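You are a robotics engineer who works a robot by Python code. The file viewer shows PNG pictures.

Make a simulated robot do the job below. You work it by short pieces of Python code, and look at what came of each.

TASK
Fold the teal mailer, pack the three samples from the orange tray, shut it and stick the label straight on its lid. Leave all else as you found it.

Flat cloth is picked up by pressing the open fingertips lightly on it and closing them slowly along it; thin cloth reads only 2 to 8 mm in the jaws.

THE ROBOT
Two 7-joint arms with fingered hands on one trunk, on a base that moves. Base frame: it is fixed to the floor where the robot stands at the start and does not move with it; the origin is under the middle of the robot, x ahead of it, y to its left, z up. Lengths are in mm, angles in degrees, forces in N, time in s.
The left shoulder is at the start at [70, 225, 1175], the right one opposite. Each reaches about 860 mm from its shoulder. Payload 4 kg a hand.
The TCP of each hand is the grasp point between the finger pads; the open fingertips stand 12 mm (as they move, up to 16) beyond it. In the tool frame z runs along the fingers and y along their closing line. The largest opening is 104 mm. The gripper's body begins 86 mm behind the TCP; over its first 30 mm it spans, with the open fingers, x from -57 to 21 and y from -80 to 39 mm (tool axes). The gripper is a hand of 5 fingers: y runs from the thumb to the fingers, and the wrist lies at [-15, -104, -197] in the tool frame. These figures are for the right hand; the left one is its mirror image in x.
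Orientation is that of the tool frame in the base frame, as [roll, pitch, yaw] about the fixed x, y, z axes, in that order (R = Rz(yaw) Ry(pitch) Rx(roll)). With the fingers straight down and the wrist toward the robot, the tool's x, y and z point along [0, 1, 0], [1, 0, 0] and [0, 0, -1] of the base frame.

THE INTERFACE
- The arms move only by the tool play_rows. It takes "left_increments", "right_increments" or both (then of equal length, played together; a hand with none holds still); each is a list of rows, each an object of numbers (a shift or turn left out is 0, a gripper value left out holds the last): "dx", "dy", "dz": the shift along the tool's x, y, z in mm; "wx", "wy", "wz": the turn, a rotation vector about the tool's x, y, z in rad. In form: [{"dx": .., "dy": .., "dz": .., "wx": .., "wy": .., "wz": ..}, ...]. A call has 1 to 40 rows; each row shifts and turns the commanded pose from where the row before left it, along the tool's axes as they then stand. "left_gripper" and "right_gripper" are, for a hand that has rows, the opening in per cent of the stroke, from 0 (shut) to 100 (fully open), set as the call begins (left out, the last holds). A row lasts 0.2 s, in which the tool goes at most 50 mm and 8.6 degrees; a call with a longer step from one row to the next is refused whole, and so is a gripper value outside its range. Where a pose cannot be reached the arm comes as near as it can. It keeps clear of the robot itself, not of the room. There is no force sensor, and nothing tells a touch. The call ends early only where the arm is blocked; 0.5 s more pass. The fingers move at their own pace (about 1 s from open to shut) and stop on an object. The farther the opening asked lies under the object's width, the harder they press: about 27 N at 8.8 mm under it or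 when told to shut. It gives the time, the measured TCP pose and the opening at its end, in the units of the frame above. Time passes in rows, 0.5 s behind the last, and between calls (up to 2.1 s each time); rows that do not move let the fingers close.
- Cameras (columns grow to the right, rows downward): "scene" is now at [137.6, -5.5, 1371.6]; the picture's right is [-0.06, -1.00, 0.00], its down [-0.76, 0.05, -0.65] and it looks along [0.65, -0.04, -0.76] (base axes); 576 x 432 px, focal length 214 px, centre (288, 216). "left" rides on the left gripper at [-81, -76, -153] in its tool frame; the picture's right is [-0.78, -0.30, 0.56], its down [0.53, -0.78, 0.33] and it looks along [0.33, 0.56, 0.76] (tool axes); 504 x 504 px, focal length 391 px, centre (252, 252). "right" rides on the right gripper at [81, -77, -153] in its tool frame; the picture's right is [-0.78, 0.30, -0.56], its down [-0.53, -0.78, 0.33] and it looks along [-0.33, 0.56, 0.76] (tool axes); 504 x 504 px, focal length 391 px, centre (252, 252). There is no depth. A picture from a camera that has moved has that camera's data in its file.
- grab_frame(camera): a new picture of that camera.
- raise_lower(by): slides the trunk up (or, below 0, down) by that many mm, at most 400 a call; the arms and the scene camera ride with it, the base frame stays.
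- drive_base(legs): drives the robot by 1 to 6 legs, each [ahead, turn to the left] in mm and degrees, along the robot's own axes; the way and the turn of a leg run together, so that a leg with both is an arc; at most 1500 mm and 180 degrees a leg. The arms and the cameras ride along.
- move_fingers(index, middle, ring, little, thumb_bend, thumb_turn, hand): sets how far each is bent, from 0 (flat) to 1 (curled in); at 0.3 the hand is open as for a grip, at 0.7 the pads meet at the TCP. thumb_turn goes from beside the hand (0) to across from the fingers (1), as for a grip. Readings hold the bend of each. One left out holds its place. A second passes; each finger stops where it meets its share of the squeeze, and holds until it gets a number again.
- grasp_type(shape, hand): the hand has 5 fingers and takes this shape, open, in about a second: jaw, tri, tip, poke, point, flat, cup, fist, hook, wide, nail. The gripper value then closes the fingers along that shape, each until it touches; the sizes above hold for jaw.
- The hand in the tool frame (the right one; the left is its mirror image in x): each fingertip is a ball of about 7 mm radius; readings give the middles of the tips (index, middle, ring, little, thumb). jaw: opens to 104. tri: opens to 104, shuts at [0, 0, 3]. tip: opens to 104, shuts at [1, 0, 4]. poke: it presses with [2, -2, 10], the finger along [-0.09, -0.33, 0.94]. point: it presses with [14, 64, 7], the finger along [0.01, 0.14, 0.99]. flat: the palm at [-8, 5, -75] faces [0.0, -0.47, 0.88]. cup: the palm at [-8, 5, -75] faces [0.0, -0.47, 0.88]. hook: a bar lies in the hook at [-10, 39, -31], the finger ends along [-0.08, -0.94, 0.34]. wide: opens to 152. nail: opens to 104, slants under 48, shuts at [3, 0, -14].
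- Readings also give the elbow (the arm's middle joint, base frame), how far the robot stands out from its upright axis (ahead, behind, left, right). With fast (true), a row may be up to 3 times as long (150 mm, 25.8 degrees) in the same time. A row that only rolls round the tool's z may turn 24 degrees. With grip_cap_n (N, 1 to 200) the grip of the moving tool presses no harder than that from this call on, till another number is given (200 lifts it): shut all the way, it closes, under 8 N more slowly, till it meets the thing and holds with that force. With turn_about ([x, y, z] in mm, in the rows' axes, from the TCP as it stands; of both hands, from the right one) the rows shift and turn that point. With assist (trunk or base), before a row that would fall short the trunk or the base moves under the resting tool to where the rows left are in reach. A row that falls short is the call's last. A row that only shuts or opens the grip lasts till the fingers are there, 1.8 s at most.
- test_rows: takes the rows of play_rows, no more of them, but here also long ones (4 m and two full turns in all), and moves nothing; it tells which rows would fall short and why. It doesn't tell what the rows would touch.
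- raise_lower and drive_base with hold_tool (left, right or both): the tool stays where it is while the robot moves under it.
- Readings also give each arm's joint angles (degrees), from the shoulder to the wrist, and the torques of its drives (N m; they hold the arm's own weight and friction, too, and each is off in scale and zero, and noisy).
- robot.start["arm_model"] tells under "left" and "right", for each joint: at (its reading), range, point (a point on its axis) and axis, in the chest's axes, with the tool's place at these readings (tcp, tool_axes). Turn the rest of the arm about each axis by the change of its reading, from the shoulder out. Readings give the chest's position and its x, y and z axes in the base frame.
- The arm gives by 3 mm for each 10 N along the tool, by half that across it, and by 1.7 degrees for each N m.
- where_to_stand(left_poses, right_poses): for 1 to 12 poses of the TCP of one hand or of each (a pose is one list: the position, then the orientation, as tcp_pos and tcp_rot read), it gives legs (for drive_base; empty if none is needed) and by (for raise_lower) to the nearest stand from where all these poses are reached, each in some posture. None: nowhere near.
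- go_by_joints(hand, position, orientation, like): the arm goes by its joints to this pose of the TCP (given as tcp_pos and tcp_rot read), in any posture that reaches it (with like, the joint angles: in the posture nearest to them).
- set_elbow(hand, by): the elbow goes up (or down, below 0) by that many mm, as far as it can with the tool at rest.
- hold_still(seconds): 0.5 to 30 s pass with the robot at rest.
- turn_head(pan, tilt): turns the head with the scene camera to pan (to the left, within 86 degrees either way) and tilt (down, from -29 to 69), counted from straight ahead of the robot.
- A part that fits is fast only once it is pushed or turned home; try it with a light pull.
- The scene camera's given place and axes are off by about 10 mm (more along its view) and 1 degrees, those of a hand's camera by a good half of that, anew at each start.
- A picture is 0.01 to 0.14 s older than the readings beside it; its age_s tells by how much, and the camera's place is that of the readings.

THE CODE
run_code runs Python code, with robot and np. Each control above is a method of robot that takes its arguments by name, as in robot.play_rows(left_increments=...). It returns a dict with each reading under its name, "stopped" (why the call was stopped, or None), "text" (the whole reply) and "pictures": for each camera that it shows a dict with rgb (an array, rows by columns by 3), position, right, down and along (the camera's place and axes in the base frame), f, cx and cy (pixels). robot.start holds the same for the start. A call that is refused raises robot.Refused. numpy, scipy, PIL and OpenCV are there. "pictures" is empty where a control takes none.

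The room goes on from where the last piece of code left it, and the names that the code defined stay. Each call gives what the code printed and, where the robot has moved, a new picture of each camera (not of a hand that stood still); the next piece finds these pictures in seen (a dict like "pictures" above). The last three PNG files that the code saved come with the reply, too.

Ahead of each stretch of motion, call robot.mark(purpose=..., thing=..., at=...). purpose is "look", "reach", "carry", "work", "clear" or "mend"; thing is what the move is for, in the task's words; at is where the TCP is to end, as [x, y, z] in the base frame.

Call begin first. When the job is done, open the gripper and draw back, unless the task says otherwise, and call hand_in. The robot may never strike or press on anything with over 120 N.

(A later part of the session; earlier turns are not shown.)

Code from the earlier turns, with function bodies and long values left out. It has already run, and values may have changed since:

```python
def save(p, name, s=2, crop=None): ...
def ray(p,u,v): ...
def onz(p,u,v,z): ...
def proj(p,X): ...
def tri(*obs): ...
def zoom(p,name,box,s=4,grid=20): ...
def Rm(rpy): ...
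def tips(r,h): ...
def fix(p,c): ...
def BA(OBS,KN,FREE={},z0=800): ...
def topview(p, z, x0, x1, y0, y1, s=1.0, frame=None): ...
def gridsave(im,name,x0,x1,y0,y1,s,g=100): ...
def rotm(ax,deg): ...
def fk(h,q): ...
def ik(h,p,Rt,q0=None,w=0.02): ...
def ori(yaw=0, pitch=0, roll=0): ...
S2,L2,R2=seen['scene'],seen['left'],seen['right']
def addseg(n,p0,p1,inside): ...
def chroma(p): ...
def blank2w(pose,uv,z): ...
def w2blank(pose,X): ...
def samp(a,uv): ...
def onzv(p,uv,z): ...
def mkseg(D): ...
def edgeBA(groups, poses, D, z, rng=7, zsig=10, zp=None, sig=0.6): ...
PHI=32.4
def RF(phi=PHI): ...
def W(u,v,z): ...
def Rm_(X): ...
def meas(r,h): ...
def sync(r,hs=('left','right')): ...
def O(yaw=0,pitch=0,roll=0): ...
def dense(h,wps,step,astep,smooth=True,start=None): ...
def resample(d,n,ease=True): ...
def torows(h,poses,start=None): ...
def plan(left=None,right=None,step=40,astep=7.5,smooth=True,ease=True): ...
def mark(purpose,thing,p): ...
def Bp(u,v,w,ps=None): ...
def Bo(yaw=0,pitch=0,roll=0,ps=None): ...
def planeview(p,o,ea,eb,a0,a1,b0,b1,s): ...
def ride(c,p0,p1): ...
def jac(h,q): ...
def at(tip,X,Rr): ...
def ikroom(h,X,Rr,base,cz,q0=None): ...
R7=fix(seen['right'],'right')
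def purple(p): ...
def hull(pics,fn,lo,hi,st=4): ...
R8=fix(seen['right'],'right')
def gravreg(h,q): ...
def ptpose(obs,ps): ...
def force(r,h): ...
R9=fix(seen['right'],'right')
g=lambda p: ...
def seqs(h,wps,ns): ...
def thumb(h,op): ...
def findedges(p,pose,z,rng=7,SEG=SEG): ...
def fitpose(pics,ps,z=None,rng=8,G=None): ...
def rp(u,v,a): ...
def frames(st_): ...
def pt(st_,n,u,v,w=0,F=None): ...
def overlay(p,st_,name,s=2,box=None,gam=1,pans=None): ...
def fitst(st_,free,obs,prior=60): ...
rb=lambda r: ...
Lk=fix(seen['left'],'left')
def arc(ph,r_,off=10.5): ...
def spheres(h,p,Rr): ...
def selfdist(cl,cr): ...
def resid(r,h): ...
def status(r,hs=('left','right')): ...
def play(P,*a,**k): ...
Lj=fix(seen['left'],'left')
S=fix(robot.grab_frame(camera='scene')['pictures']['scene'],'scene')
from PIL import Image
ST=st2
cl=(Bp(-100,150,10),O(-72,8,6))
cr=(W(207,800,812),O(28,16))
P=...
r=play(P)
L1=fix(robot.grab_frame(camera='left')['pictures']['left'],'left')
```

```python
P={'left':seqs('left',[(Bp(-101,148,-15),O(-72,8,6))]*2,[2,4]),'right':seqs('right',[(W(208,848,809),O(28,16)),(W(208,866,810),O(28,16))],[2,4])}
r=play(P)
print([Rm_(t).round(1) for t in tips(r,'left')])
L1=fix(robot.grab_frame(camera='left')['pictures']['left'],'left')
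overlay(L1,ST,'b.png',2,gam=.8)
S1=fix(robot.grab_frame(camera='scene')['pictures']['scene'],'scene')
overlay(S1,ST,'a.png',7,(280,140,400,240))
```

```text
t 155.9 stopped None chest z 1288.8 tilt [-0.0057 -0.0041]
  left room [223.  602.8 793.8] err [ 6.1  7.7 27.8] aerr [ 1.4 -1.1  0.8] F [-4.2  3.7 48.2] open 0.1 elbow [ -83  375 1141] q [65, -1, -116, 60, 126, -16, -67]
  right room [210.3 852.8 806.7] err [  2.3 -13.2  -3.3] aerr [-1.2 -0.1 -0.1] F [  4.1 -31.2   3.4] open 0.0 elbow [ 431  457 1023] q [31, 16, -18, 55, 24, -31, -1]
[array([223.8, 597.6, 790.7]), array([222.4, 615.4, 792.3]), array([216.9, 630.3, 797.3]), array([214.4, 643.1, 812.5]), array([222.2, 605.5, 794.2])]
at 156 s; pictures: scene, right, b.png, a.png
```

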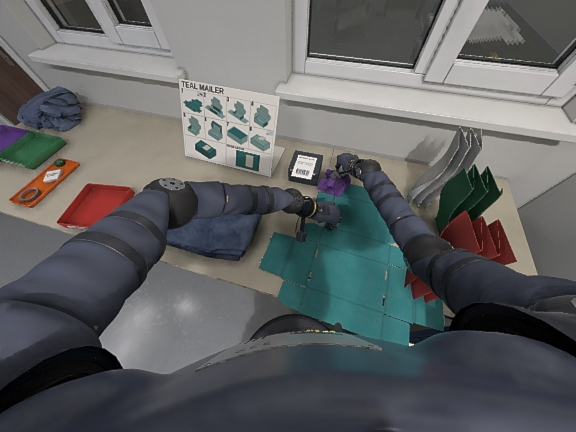

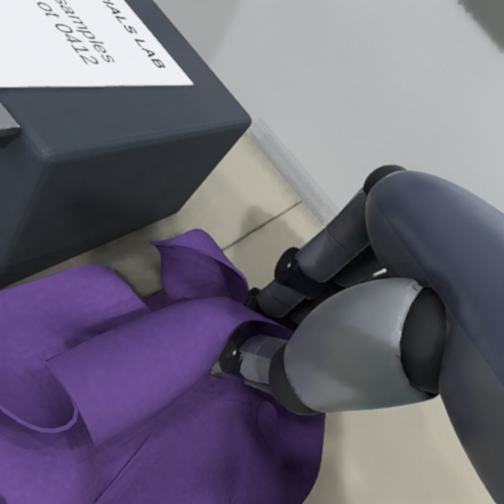

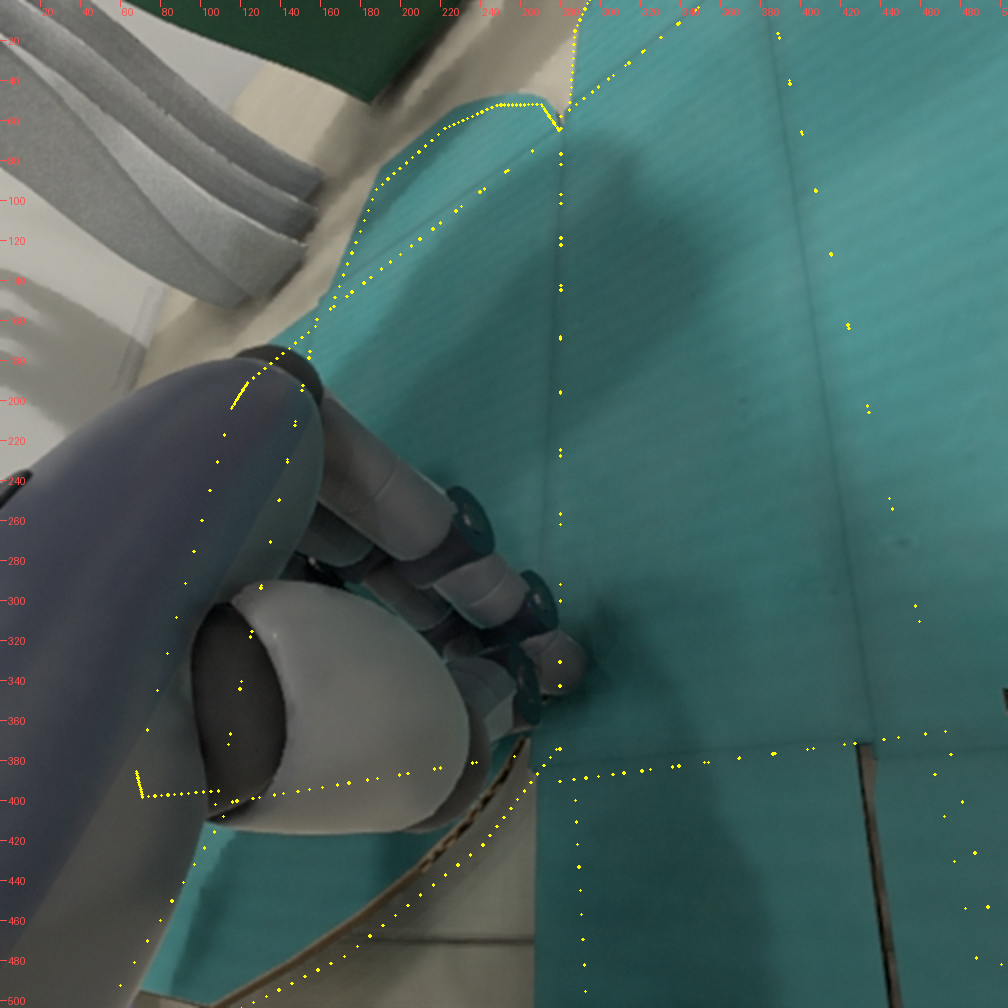

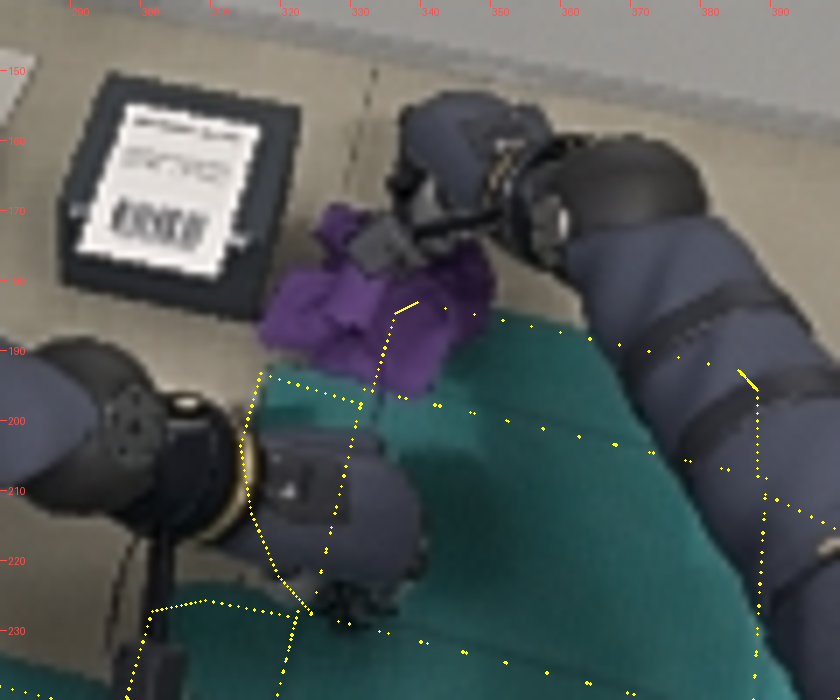

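```python
Ss=[fix(robot.grab_frame(camera='scene')['pictures']['scene'],'scene') for i in range(4)]
S1=dict(Ss[0]); S1['rgb']=np.mean([s['rgb'] for s in Ss],0).astype(np.uint8)
gridsave(topview(S1,782,120,360,660,900,4,RF()),'a.png',120,360,660,900,4) if False else None
zoom(S1,'a.png',(305,160,365,210),16,10)
R1=fix(robot.grab_frame(camera='right')['pictures']['right'],'right')
overlay(R1,dict(ST,v=452),'b.png',2,gam=.7)
zoom(fix(seen['scene'],'scene'),'c.png',(305,160,365,210),16,10)
zoom(S,'c.png',(305,160,365,210),16,10)
```

```text
at 156 s; pictures: a.png, b.png, c.png
```

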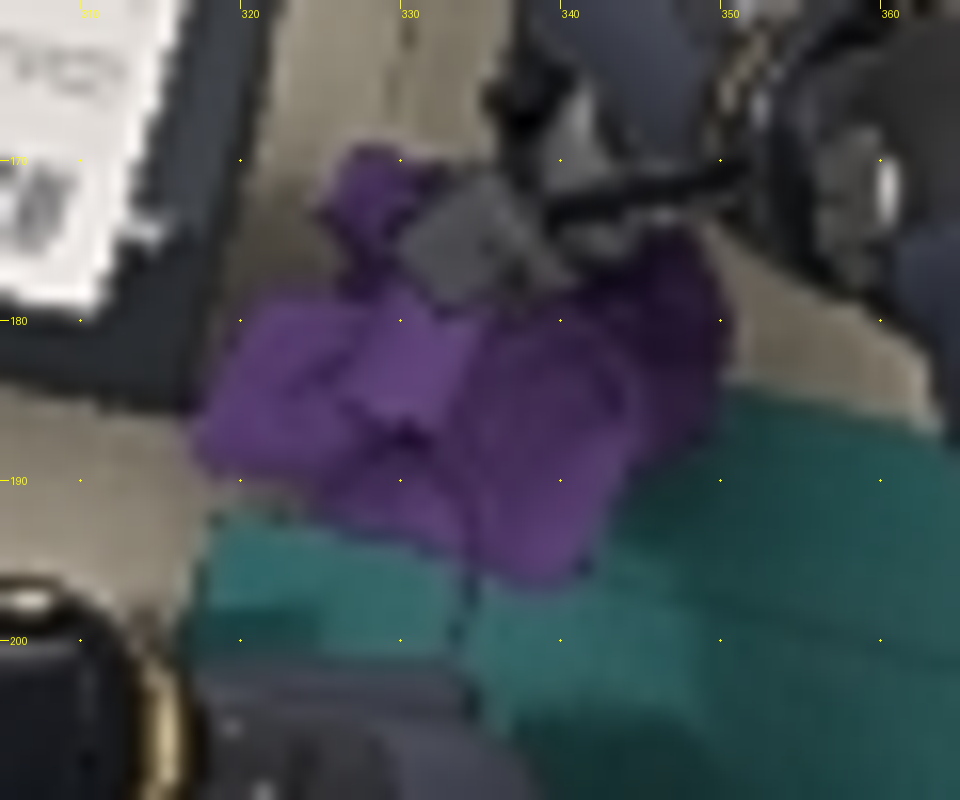

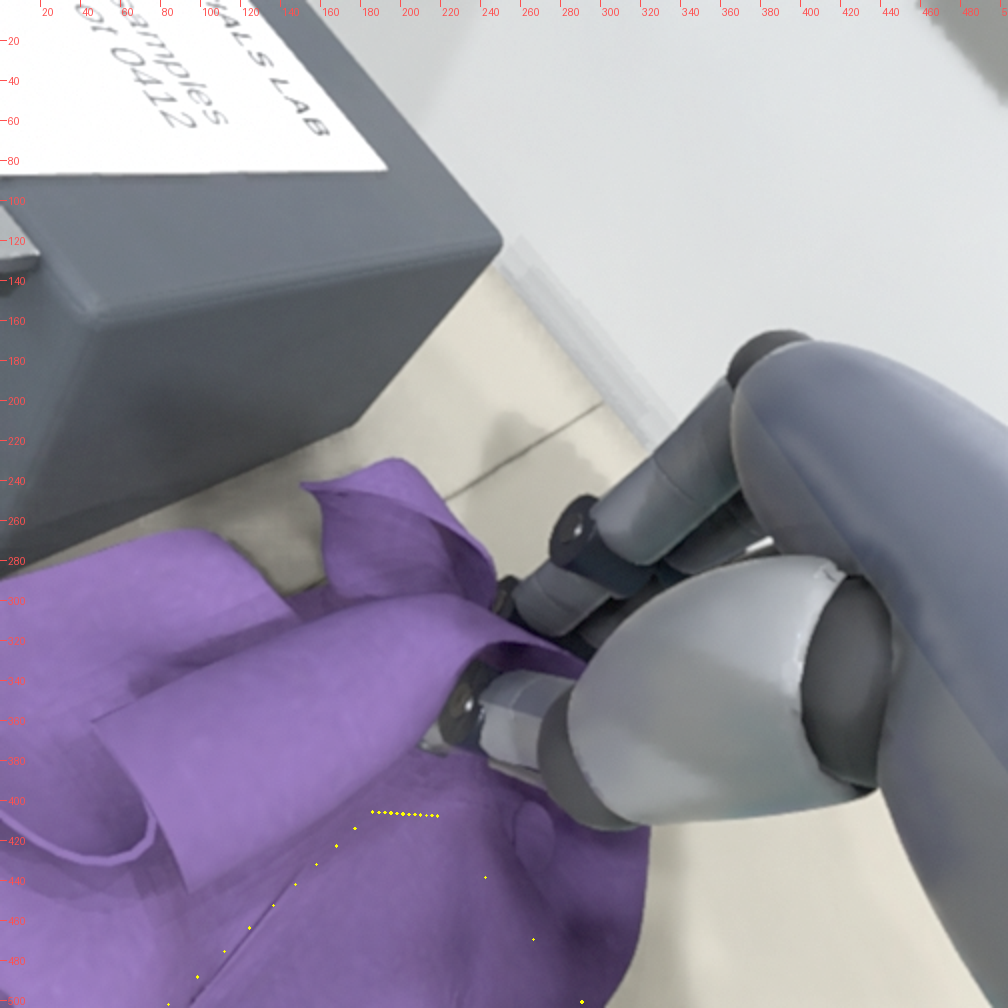

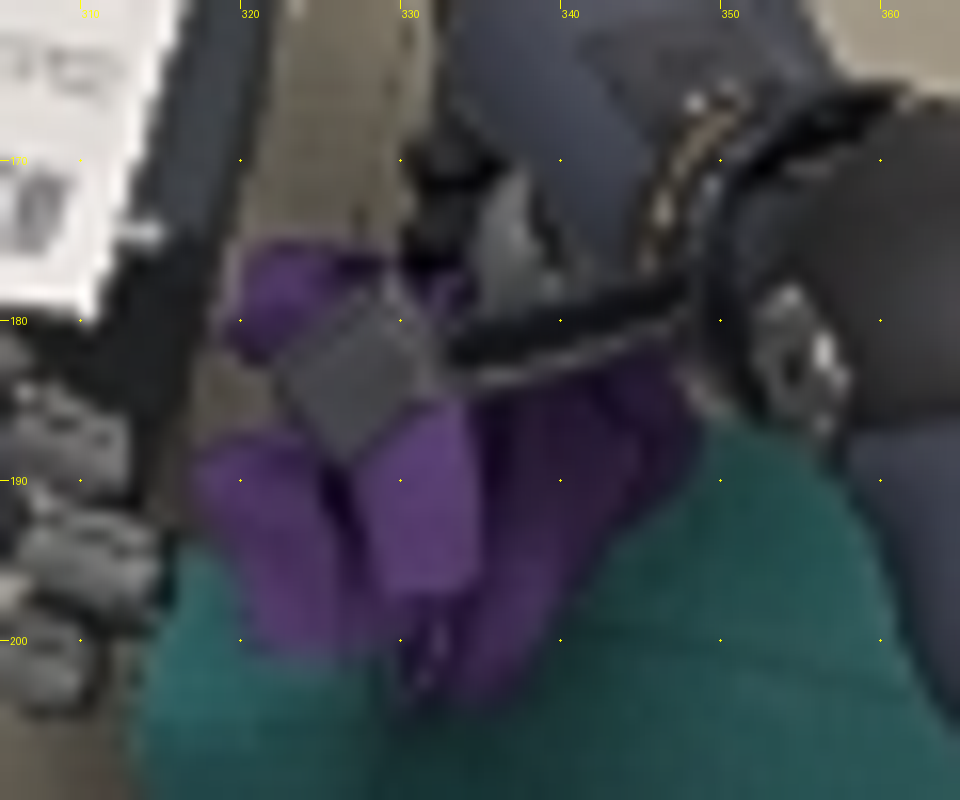

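```python
P={'left':seqs('left',[(Bp(-101,139,-17),O(-72,8,6))],[6]),'right':seqs('right',[(W(212,892,816),O(28,16))],[6])}
r=play(P)
print([Rm_(t).round(1) for t in tips(r,'left')])
L1=fix(robot.grab_frame(camera='left')['pictures']['left'],'left')
overlay(L1,ST,'b.png',2,gam=.8)
Ss=[fix(robot.grab_frame(camera='scene')['pictures']['scene'],'scene') for i in range(4)]
S1=dict(Ss[0]); S1['rgb']=np.mean([s['rgb'] for s in Ss],0).astype(np.uint8)
zoom(S1,'a.png',(305,155,365,210),16,10)
```

```text
t 157.6 stopped None chest z 1288.9 tilt [-0.0055 -0.004 ]
  left room [220.3 602.  793. ] err [ 3.3 15.8 29. ] aerr [ 2.3 -1.3  1.3] F [-7.8 12.4 55.1] open 0.1 elbow [ -85  373 1142] q [66, 0, -117, 62, 125, -14, -66]
  right room [215.6 876.1 810. ] err [  3.6 -15.9  -6. ] aerr [-1.9 -0.3  0.2] F [  6.1 -41.5   4.7] open 0.0 elbow [ 420  479 1044] q [37, 16, -20, 47, 31, -29, -6]
[array([221.3, 597. , 790.1]), array([219.6, 615.3, 791.1]), array([213.9, 629.4, 796.9]), array([211.2, 641.9, 812.3]), array([220.2, 604.6, 794.4])]
at 158 s; pictures: scene, right, b.png, a.png
```

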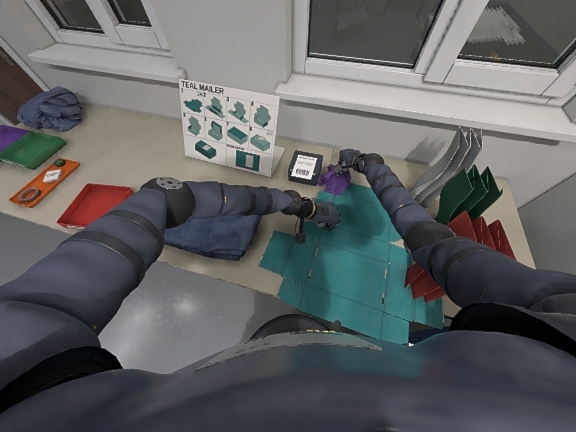

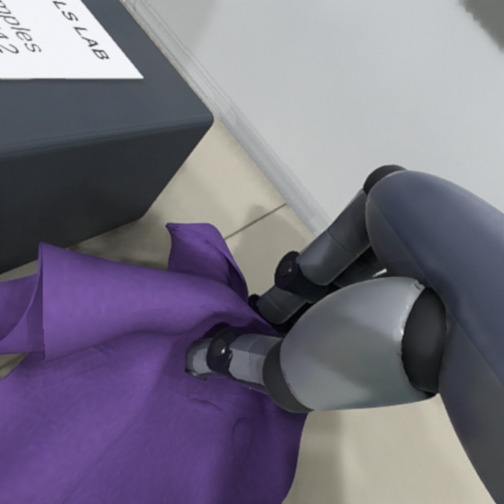

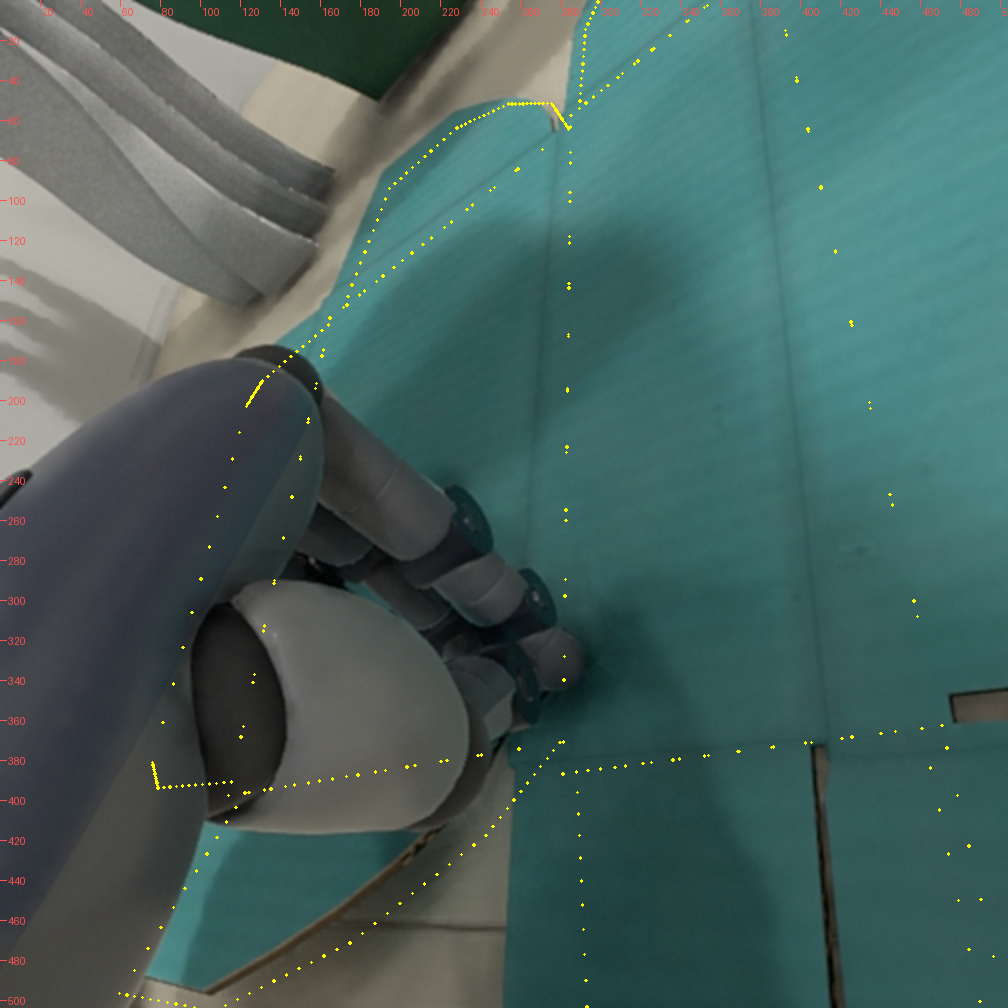

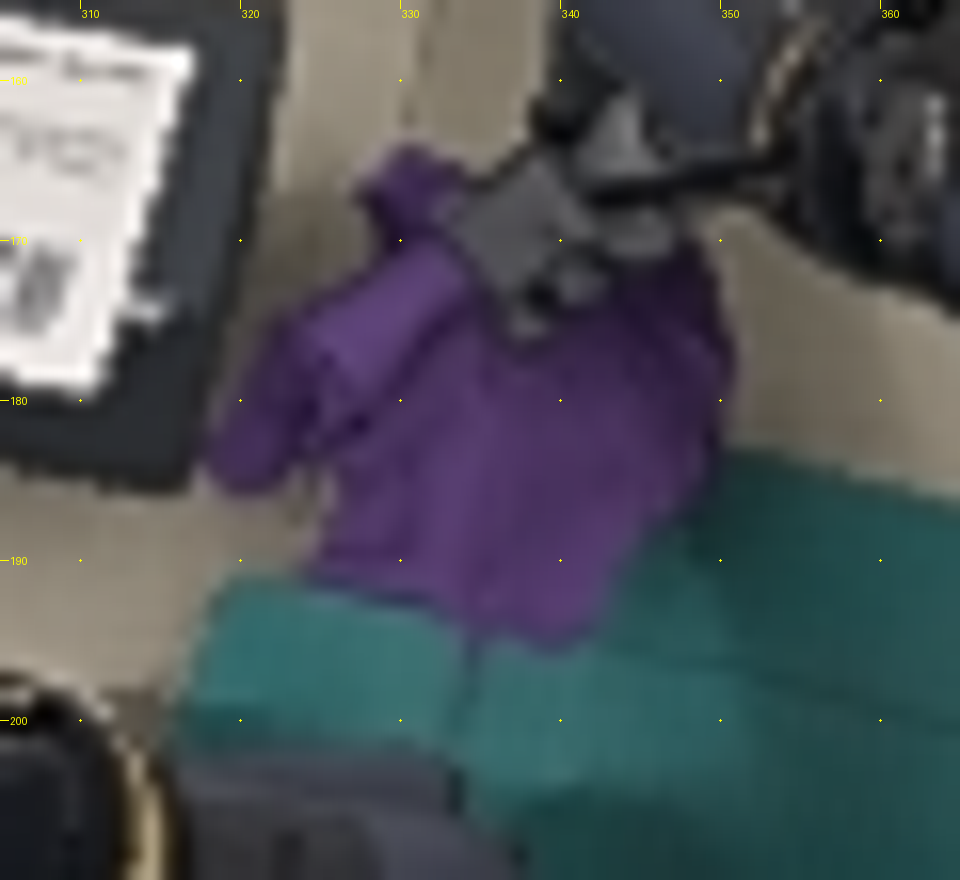

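```python
P={'left':seqs('left',[(Bp(-101,148,-5),O(-72,8,6)),(Bp(-99,154,9),O(-72,8,6))],[3,3]),'right':seqs('right',[(W(210,855,816),O(28,16)),(W(210,828,818),O(28,16))],[3,3])}
r=play(P)
pics={k:v for k,v in globals().items() if isinstance(v,dict) and 'rgb' in v and 'position' in v}
for k,v in pics.items(): print(k,v['rgb'].shape,Rm_(v['position']).round(),Rm_(v['along']).round(2))
import os; print([(f,round(os.path.getmtime(f))%100000) for f in sorted(os.listdir('.'),key=os.path.getmtime) if f.endswith('png')])
```

```text
t 159.9 stopped None chest z 1288.8 tilt [-0.0005 -0.0004]
  left room [220.1 601.6 793.8] err [1.2 0.4 3.8] aerr [ 0.3 -0.4  0.1] F [-1.3 -0.  10.4] open 0.1 elbow [ -84  377 1151] q [67, -1, -117, 61, 124, -16, -64]
  right room [212.2 828.2 816.5] err [ 2.2  0.2 -1.5] aerr [ 0.4  0.1 -0.2] F [ 0.  -0.7  0.9] open 0.0 elbow [ 447  426 1006] q [24, 16, -16, 68, 18, -35, 4]
PL (432, 576, 3) [ -18.  128. 1386.] [-0.35  0.68 -0.64]
S (432, 576, 3) [ 195.  221. 1463.] [-0.16  0.5  -0.85]
L (504, 504, 3) [  42.  472. 1003.] [ 0.5   0.71 -0.5 ]
R (504, 504, 3) [178. 653. 966.] [-0.05  0.82 -0.57]
R1 (504, 504, 3) [191. 725. 927.] [-0.05  0.81 -0.59]
L1 (504, 504, 3) [166. 486. 919.] [ 0.49  0.62 -0.61]
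Sf (432, 576, 3) [  71.  111. 1362.] [ 0.37  0.53 -0.76]
PLf (432, 576, 3) [ -19.  122. 1377.] [-0.36  0.67 -0.65]
Rf (504, 504, 3) [ 353.  206. 1038.] [ 0.59  0.29 -0.76]
Lf (504, 504, 3) [ 161.  417. 1089.] [ 0.01  0.64 -0.77]
PR (432, 576, 3) [ 123.   47. 1386.] [ 0.77  0.04 -0.64]
S2 (432, 576, 3) [ 263.  166. 1579.] [ 0.07  0.52 -0.85]
L2 (504, 504, 3) [ 191.  468. 1312.] [-0.31  0.57 -0.76]
R2 (504, 504, 3) [ 453.  387. 1267.] [ 0.36  0.54 -0.76]
PRf (432, 576, 3) [ 119.   51. 1376.] [ 0.76  0.04 -0.65]
S2f (432, 576, 3) [ 258.  159. 1570.] [ 0.06  0.52 -0.85]
L2f (504, 504, 3) [ 183.  482. 1308.] [-0.31  0.56 -0.77]
R2f (504, 504, 3) [ 455.  393. 1257.] [ 0.36  0.54 -0.76]
L3 (504, 504, 3) [ 295.  484. 1023.] [ 0.51  0.51 -0.69]
R3 (504, 504, 3) [ 311.  262. 1067.] [ 0.33  0.78 -0.53]
R3f (504, 504, 3) [ 312.  271. 1060.] [ 0.34  0.78 -0.52]
L3f (504, 504, 3) [ 307.  495. 1021.] [ 0.5   0.51 -0.7 ]
R4 (504, 504, 3) [ 312.  262. 1006.] [ 0.33  0.78 -0.53]
S4 (432, 576, 3) [ 262.  164. 1517.] [ 0.07  0.52 -0.85]
L4 (504, 504, 3) [297. 485. 927.] [ 0.52  0.52 -0.68]
R5 (504, 504, 3) [ 313.  263. 1006.] [ 0.33  0.78 -0.53]
S5 (432, 576, 3) [ 263.  165. 1517.] [ 0.07  0.52 -0.85]
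L5 (504, 504, 3) [182. 499. 928.] [ 0.5   0.53 -0.68]
L5f (504, 504, 3) [194. 509. 926.] [ 0.49  0.53 -0.69]
R6 (504, 504, 3) [ 313.  263. 1006.] [ 0.33  0.78 -0.53]
S6 (432, 576, 3) [ 262.  165. 1517.] [ 0.07  0.52 -0.85]
R7 (504, 504, 3) [ 325.  478. 1111.] [ 0.21  0.75 -0.62]
S7 (432, 576, 3) [ 195.  220. 1508.] [-0.16  0.5  -0.85]
S6f (432, 576, 3) [ 257.  158. 1509.] [ 0.06  0.52 -0.85]
R6f (504, 504, 3) [314. 272. 999.] [ 0.34  0.78 -0.52]
R8 (504, 504, 3) [ 226.  735. 1033.] [ 0.24  0.7  -0.67]
L8 (504, 504, 3) [170. 440. 926.] [ 0.49  0.53 -0.69]
S8 (432, 576, 3) [ 195.  220. 1509.] [-0.16  0.5  -0.85]
L9 (504, 504, 3) [ 93. 380. 927.] [ 0.42  0.6  -0.68]
R9 (504, 504, 3) [ 282.  781. 1008.] [ 0.23  0.76 -0.6 ]
S9 (432, 576, 3) [ 195.  220. 1509.] [-0.16  0.5  -0.85]
R9b (504, 504, 3) [ 283.  781. 1009.] [ 0.23  0.76 -0.6 ]
La (504, 504, 3) [148. 500. 948.] [ 0.53  0.49 -0.7 ]
Sa (432, 576, 3) [ 195.  220. 1509.] [-0.16  0.5  -0.85]
Rb (504, 504, 3) [268. 776. 937.] [ 0.19  0.83 -0.53]
Lb (504, 504, 3) [155. 465. 921.] [ 0.45  0.6  -0.67]
Sb (432, 576, 3) [ 196.  220. 1508.] [-0.16  0.5  -0.85]
Lc (504, 504, 3) [156. 469. 920.] [ 0.45  0.61 -0.66]
Sc (432, 576, 3) [ 195.  218. 1508.] [-0.16  0.5  -0.85]
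Rc (504, 504, 3) [255. 803. 968.] [ 0.19  0.86 -0.48]
Rd (504, 504, 3) [255. 794. 974.] [ 0.19  0.86 -0.48]
Sd (432, 576, 3) [ 197.  227. 1516.] [-0.16  0.51 -0.85]
Le (504, 504, 3) [156. 467. 919.] [ 0.45  0.61 -0.65]
Se (432, 576, 3) [ 195.  217. 1508.] [-0.16  0.5  -0.85]
Re (504, 504, 3) [256. 809. 969.] [ 0.19  0.87 -0.45]
Lg (504, 504, 3) [ 96. 332. 921.] [ 0.37  0.65 -0.66]
Sg (432, 576, 3) [ 196.  219. 1508.] [-0.16  0.5  -0.85]
Rg (504, 504, 3) [144. 689. 955.] [ 0.13  0.83 -0.54]
RLab (504, 504, 3) [145. 680. 962.] [ 0.13  0.83 -0.55]
Lh (504, 504, 3) [149. 571. 920.] [ 0.21  0.74 -0.64]
Rh (504, 504, 3) [ 190.  667. 1008.] [ 0.14  0.79 -0.59]
Sh (432, 576, 3) [ 195.  219. 1438.] [-0.16  0.5  -0.85]
Li (504, 504, 3) [152. 572. 919.] [ 0.22  0.75 -0.63]
Si (432, 576, 3) [ 195.  219. 1438.] [-0.16  0.5  -0.85]
Lj (504, 504, 3) [ 85. 510. 907.] [ 0.61  0.77 -0.17]
Sj (432, 576, 3) [ 195.  221. 1464.] [-0.16  0.5  -0.85]
Rj (504, 504, 3) [ 275.  688. 1039.] [ 0.12  0.81 -0.57]
Lk (504, 504, 3) [185. 550. 922.] [ 0.4   0.63 -0.66]
Sk (432, 576, 3) [ 195.  219. 1438.] [-0.16  0.5  -0.85]
Rk (504, 504, 3) [270. 656. 962.] [-0.07  0.81 -0.59]
L0 (504, 504, 3) [166. 488. 925.] [ 0.49  0.59 -0.64]
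R0 (504, 504, 3) [191. 669. 927.] [-0.05  0.82 -0.57]
S1 (432, 576, 3) [ 196.  211. 1464.] [-0.16  0.5  -0.85]
[('s1.png', 43139), ('s2.png', 43139), ('s0.png', 43156), ('s.png', 47632), ('l.png', 47632), ('r.png', 47632), ('c.png', 48070), ('b.png', 48208), ('a.png', 48210)]
at 160 s; pictures: scene, right
```

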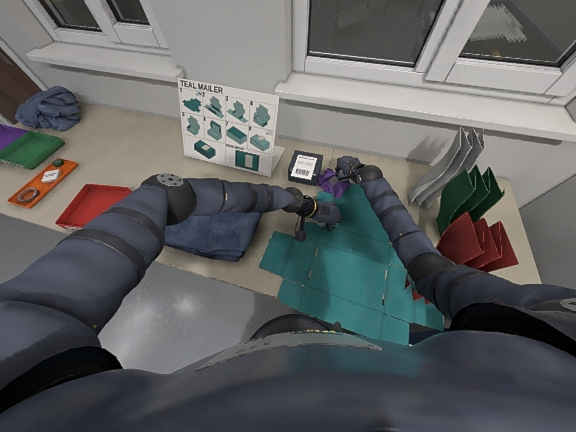

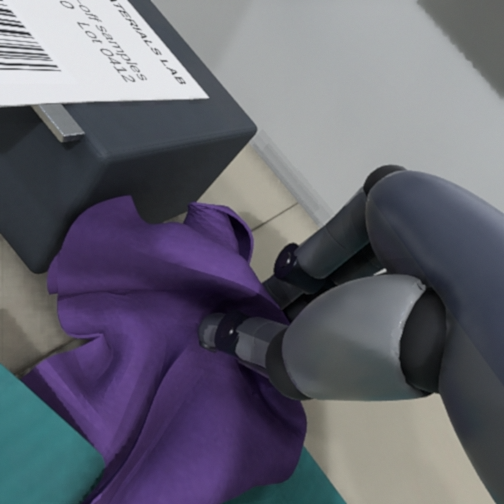

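```python
def G(p,gam=.7): 
    q=dict(p); q['rgb']=np.clip((np.asarray(p['rgb'])/255.)**gam*255,0,255).astype(np.uint8); return q
def sheet(ps,name,w=504):
    ims=[Image.fromarray(G(p)['rgb']).resize((w,int(w*p['rgb'].shape[0]/p['rgb'].shape[1]))) for p in ps]
    n=len(ims); c=3 if n>4 else 2; H=max(i.height for i in ims)
    o=Image.new('RGB',(c*w,((n+c-1)//c)*H))
    for i,im in enumerate(ims): o.paste(im,((i%c)*w,(i//c)*H))
    o.save(name)
sheet([L2,R7,R8,R9,Lj,Lk],'a.png')
zoom(G(Lj),'b.png',(100,100,400,400),3.4)
Ss=[fix(robot.grab_frame(camera='scene')['pictures']['scene'],'scene') for i in range(4)]
S1=dict(Ss[0]); S1['rgb']=np.mean([s['rgb'] for s in Ss],0).astype(np.uint8)
zoom(S1,'c.png',(305,155,365,210),16,10)
```

```text
at 160 s; pictures: a.png, b.png, c.png
```

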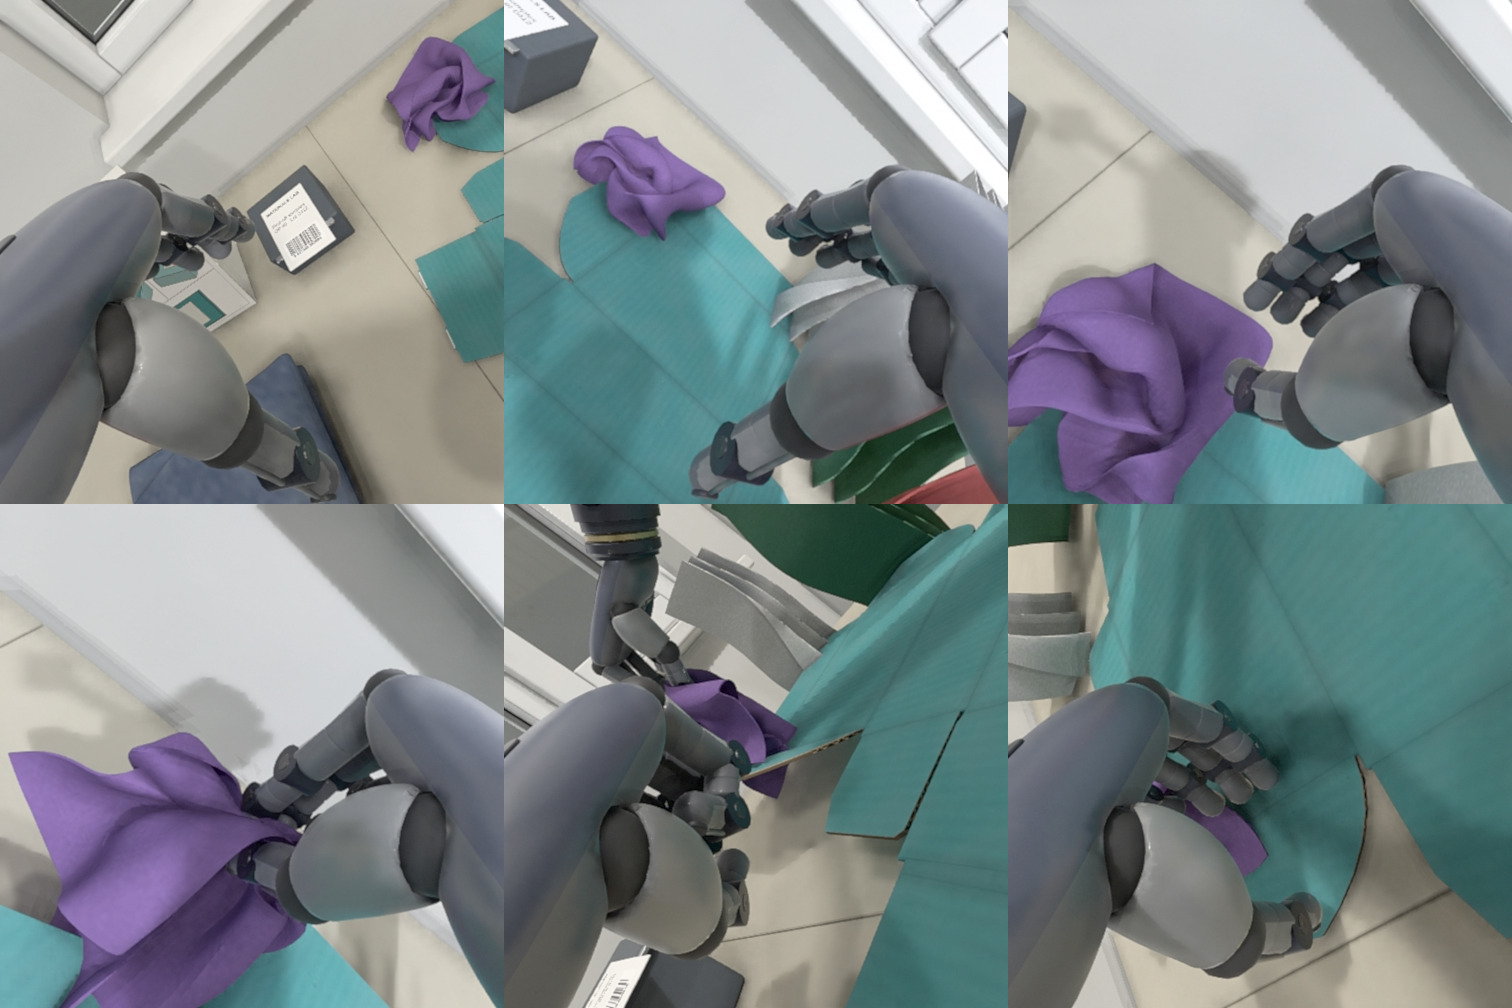

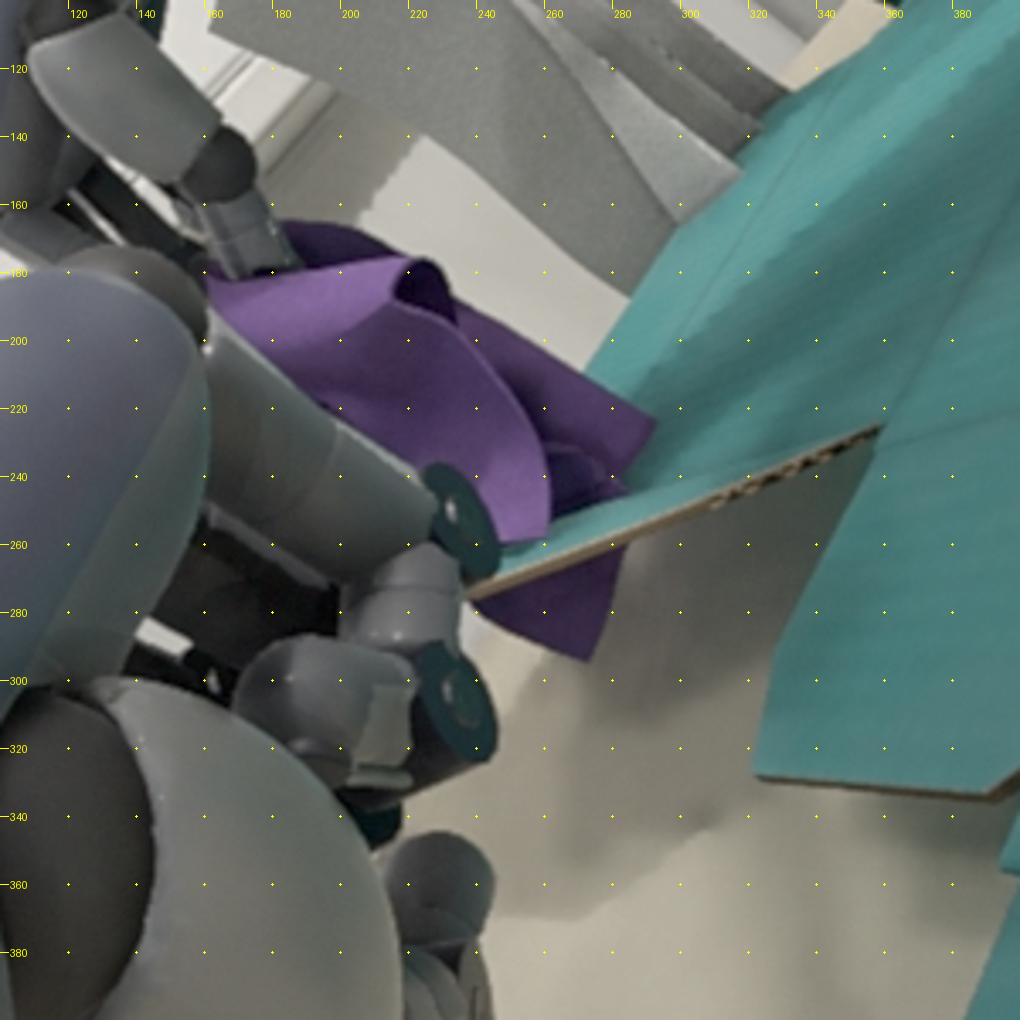

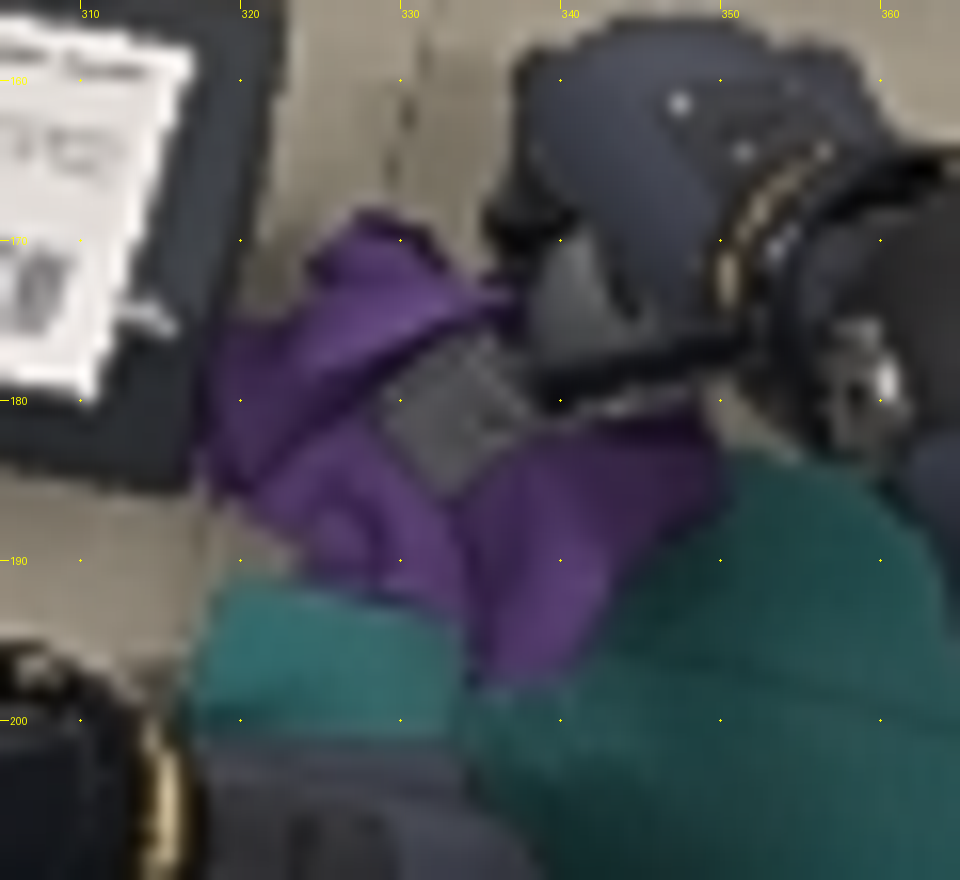

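```python
L1=fix(robot.grab_frame(camera='left')['pictures']['left'],'left'); R1=fix(robot.grab_frame(camera='right')['pictures']['right'],'right')
pose=fitpose([L1,S1],rp(317,459,-1.5),rng=12)
def setST(pose,**k):
    q=Rm_([pose[0],pose[1],0]); ST.update(u=q[0],v=q[1],a=pose[2]-PHI,z=0,pit=0,rol=0); ST.update(k)
setST(pose)
overlay(R1,ST,'b.png',4,(0,300,260,504),gam=.7)
overlay(L1,ST,'a.png',2,gam=.7)
for v in (250,263,275,285,297,308): print(v,proj(R1,Bp(-110.5,v,0)).round(),proj(S1,Bp(-110.5,v,0)).round(1))
```

```text
pose room [313.7 460.6] rel -2.81 n [6, 49] rms 0.66
250 [-18. 610.] [332.3 204.2]
263 [ 30. 564.] [333.  201.6]
275 [ 67. 528.] [333.7 199.2]
285 [ 93. 502.] [334.3 197.2]
297 [120. 475.] [335.  194.9]
308 [143. 453.] [335.6 192.8]
at 160 s; pictures: b.png, a.png
```

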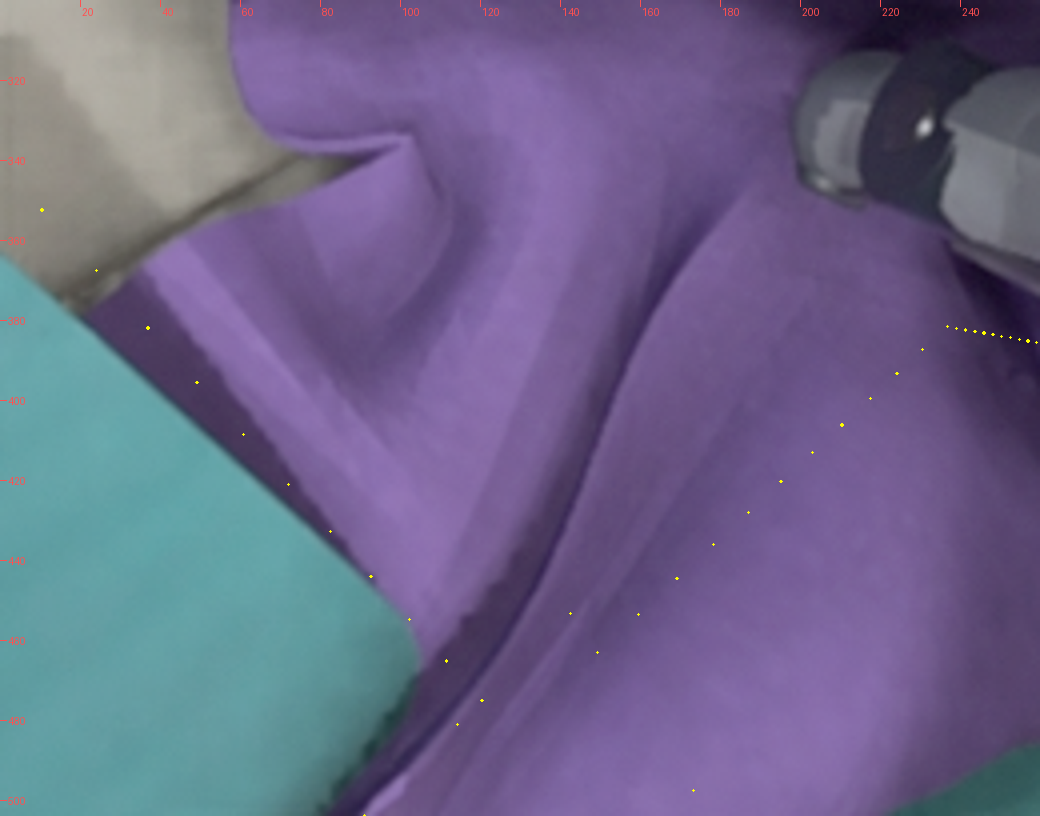

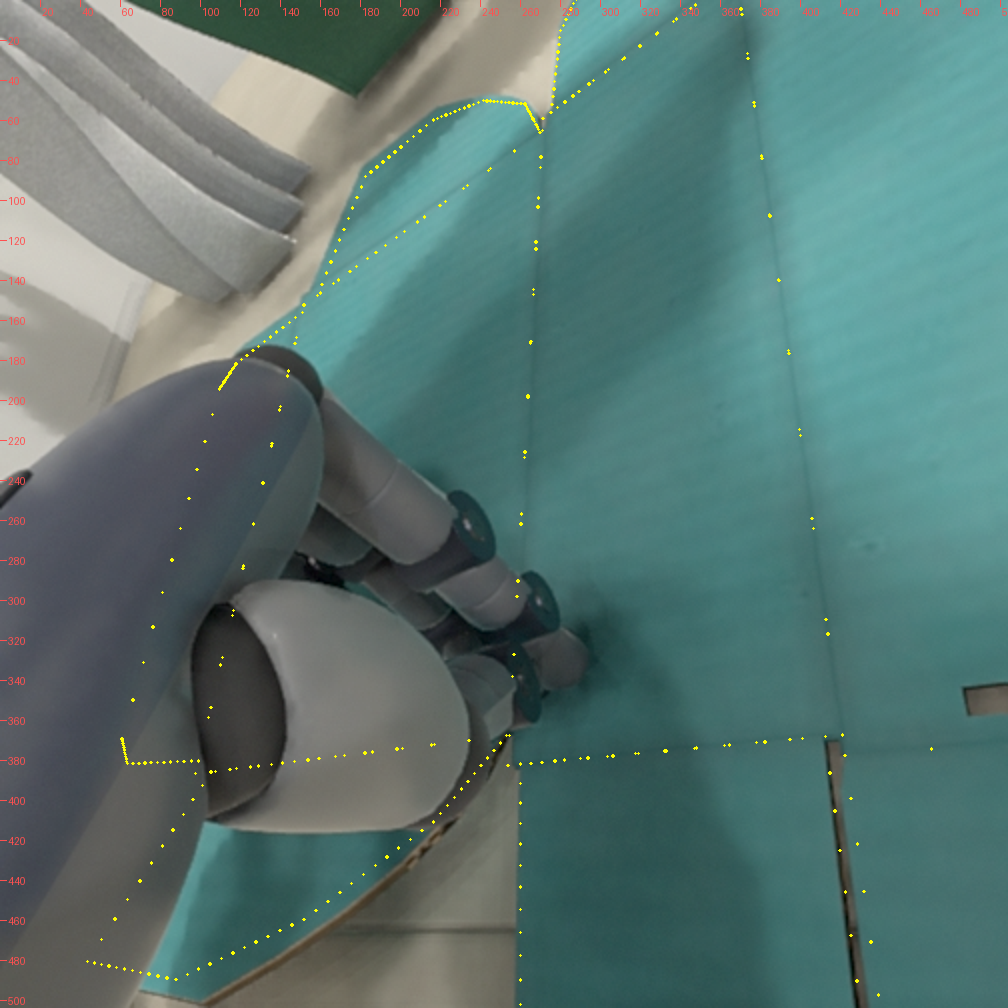

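```python
cl=(Bp(-185,185,85),O(-85,12,22)); cr=(W(212,803,838),O(28,10))
print(selfdist(cl,cr)); ikroom('right',*cr,rb(r),1289); ikroom('left',*cl,rb(r),1289)
P={'left':seqs('left',[(Bp(-101,152,22),O(-73,8,8))],[2])}
mark('mend','purple cloth snagged in the mailer',cl[0])
r=play(P,quiet=True)
P=plan(left=[(Bp(-120,155,70),O(-77,9,13)),cl],right=[cr])
r=play(P,lg=70)
L1=fix(robot.grab_frame(camera='left')['pictures']['left'],'left'); R1=fix(robot.grab_frame(camera='right')['pictures']['right'],'right')
overlay(R1,ST,'b.png',4,(0,260,260,504),gam=.7)
overlay(L1,ST,'a.png',4,(150,120,400,370),gam=.7)
```

```text
(5, 'litMCP', 'cam')
right [ 24.  18. -17.  76.  17. -48.   8.] 0.0 elbow [ 456.  427. 1007.] wrist [ 290.  689. 1014.]
left [ 61.  12. -90.  63. 116. -35. -93.] 0.0 elbow [-146.  337. 1132.] wrist [  -0.  592. 1030.]
t 162.9 stopped None chest z 1287.4 tilt [0.0001 0.0001]
  left room [137.7 652.5 865.7] err [-0.2 -2.  -0.3] aerr [0.1 0.  0.2] F [-0.2  0.1 -0.1] open 75.0 elbow [-154  344 1142] q [64, 12, -96, 65, 122, -32, -95]
  right room [213.5 803.  835.7] err [ 1.5  0.  -2.3] aerr [ 0.5  0.1 -0.2] F [-1.   0.9 -0.8] open 0.0 elbow [ 455  422 1001] q [23, 17, -15, 77, 16, -48, 6]
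at 163 s; pictures: scene, right, left, b.png, a.png
```

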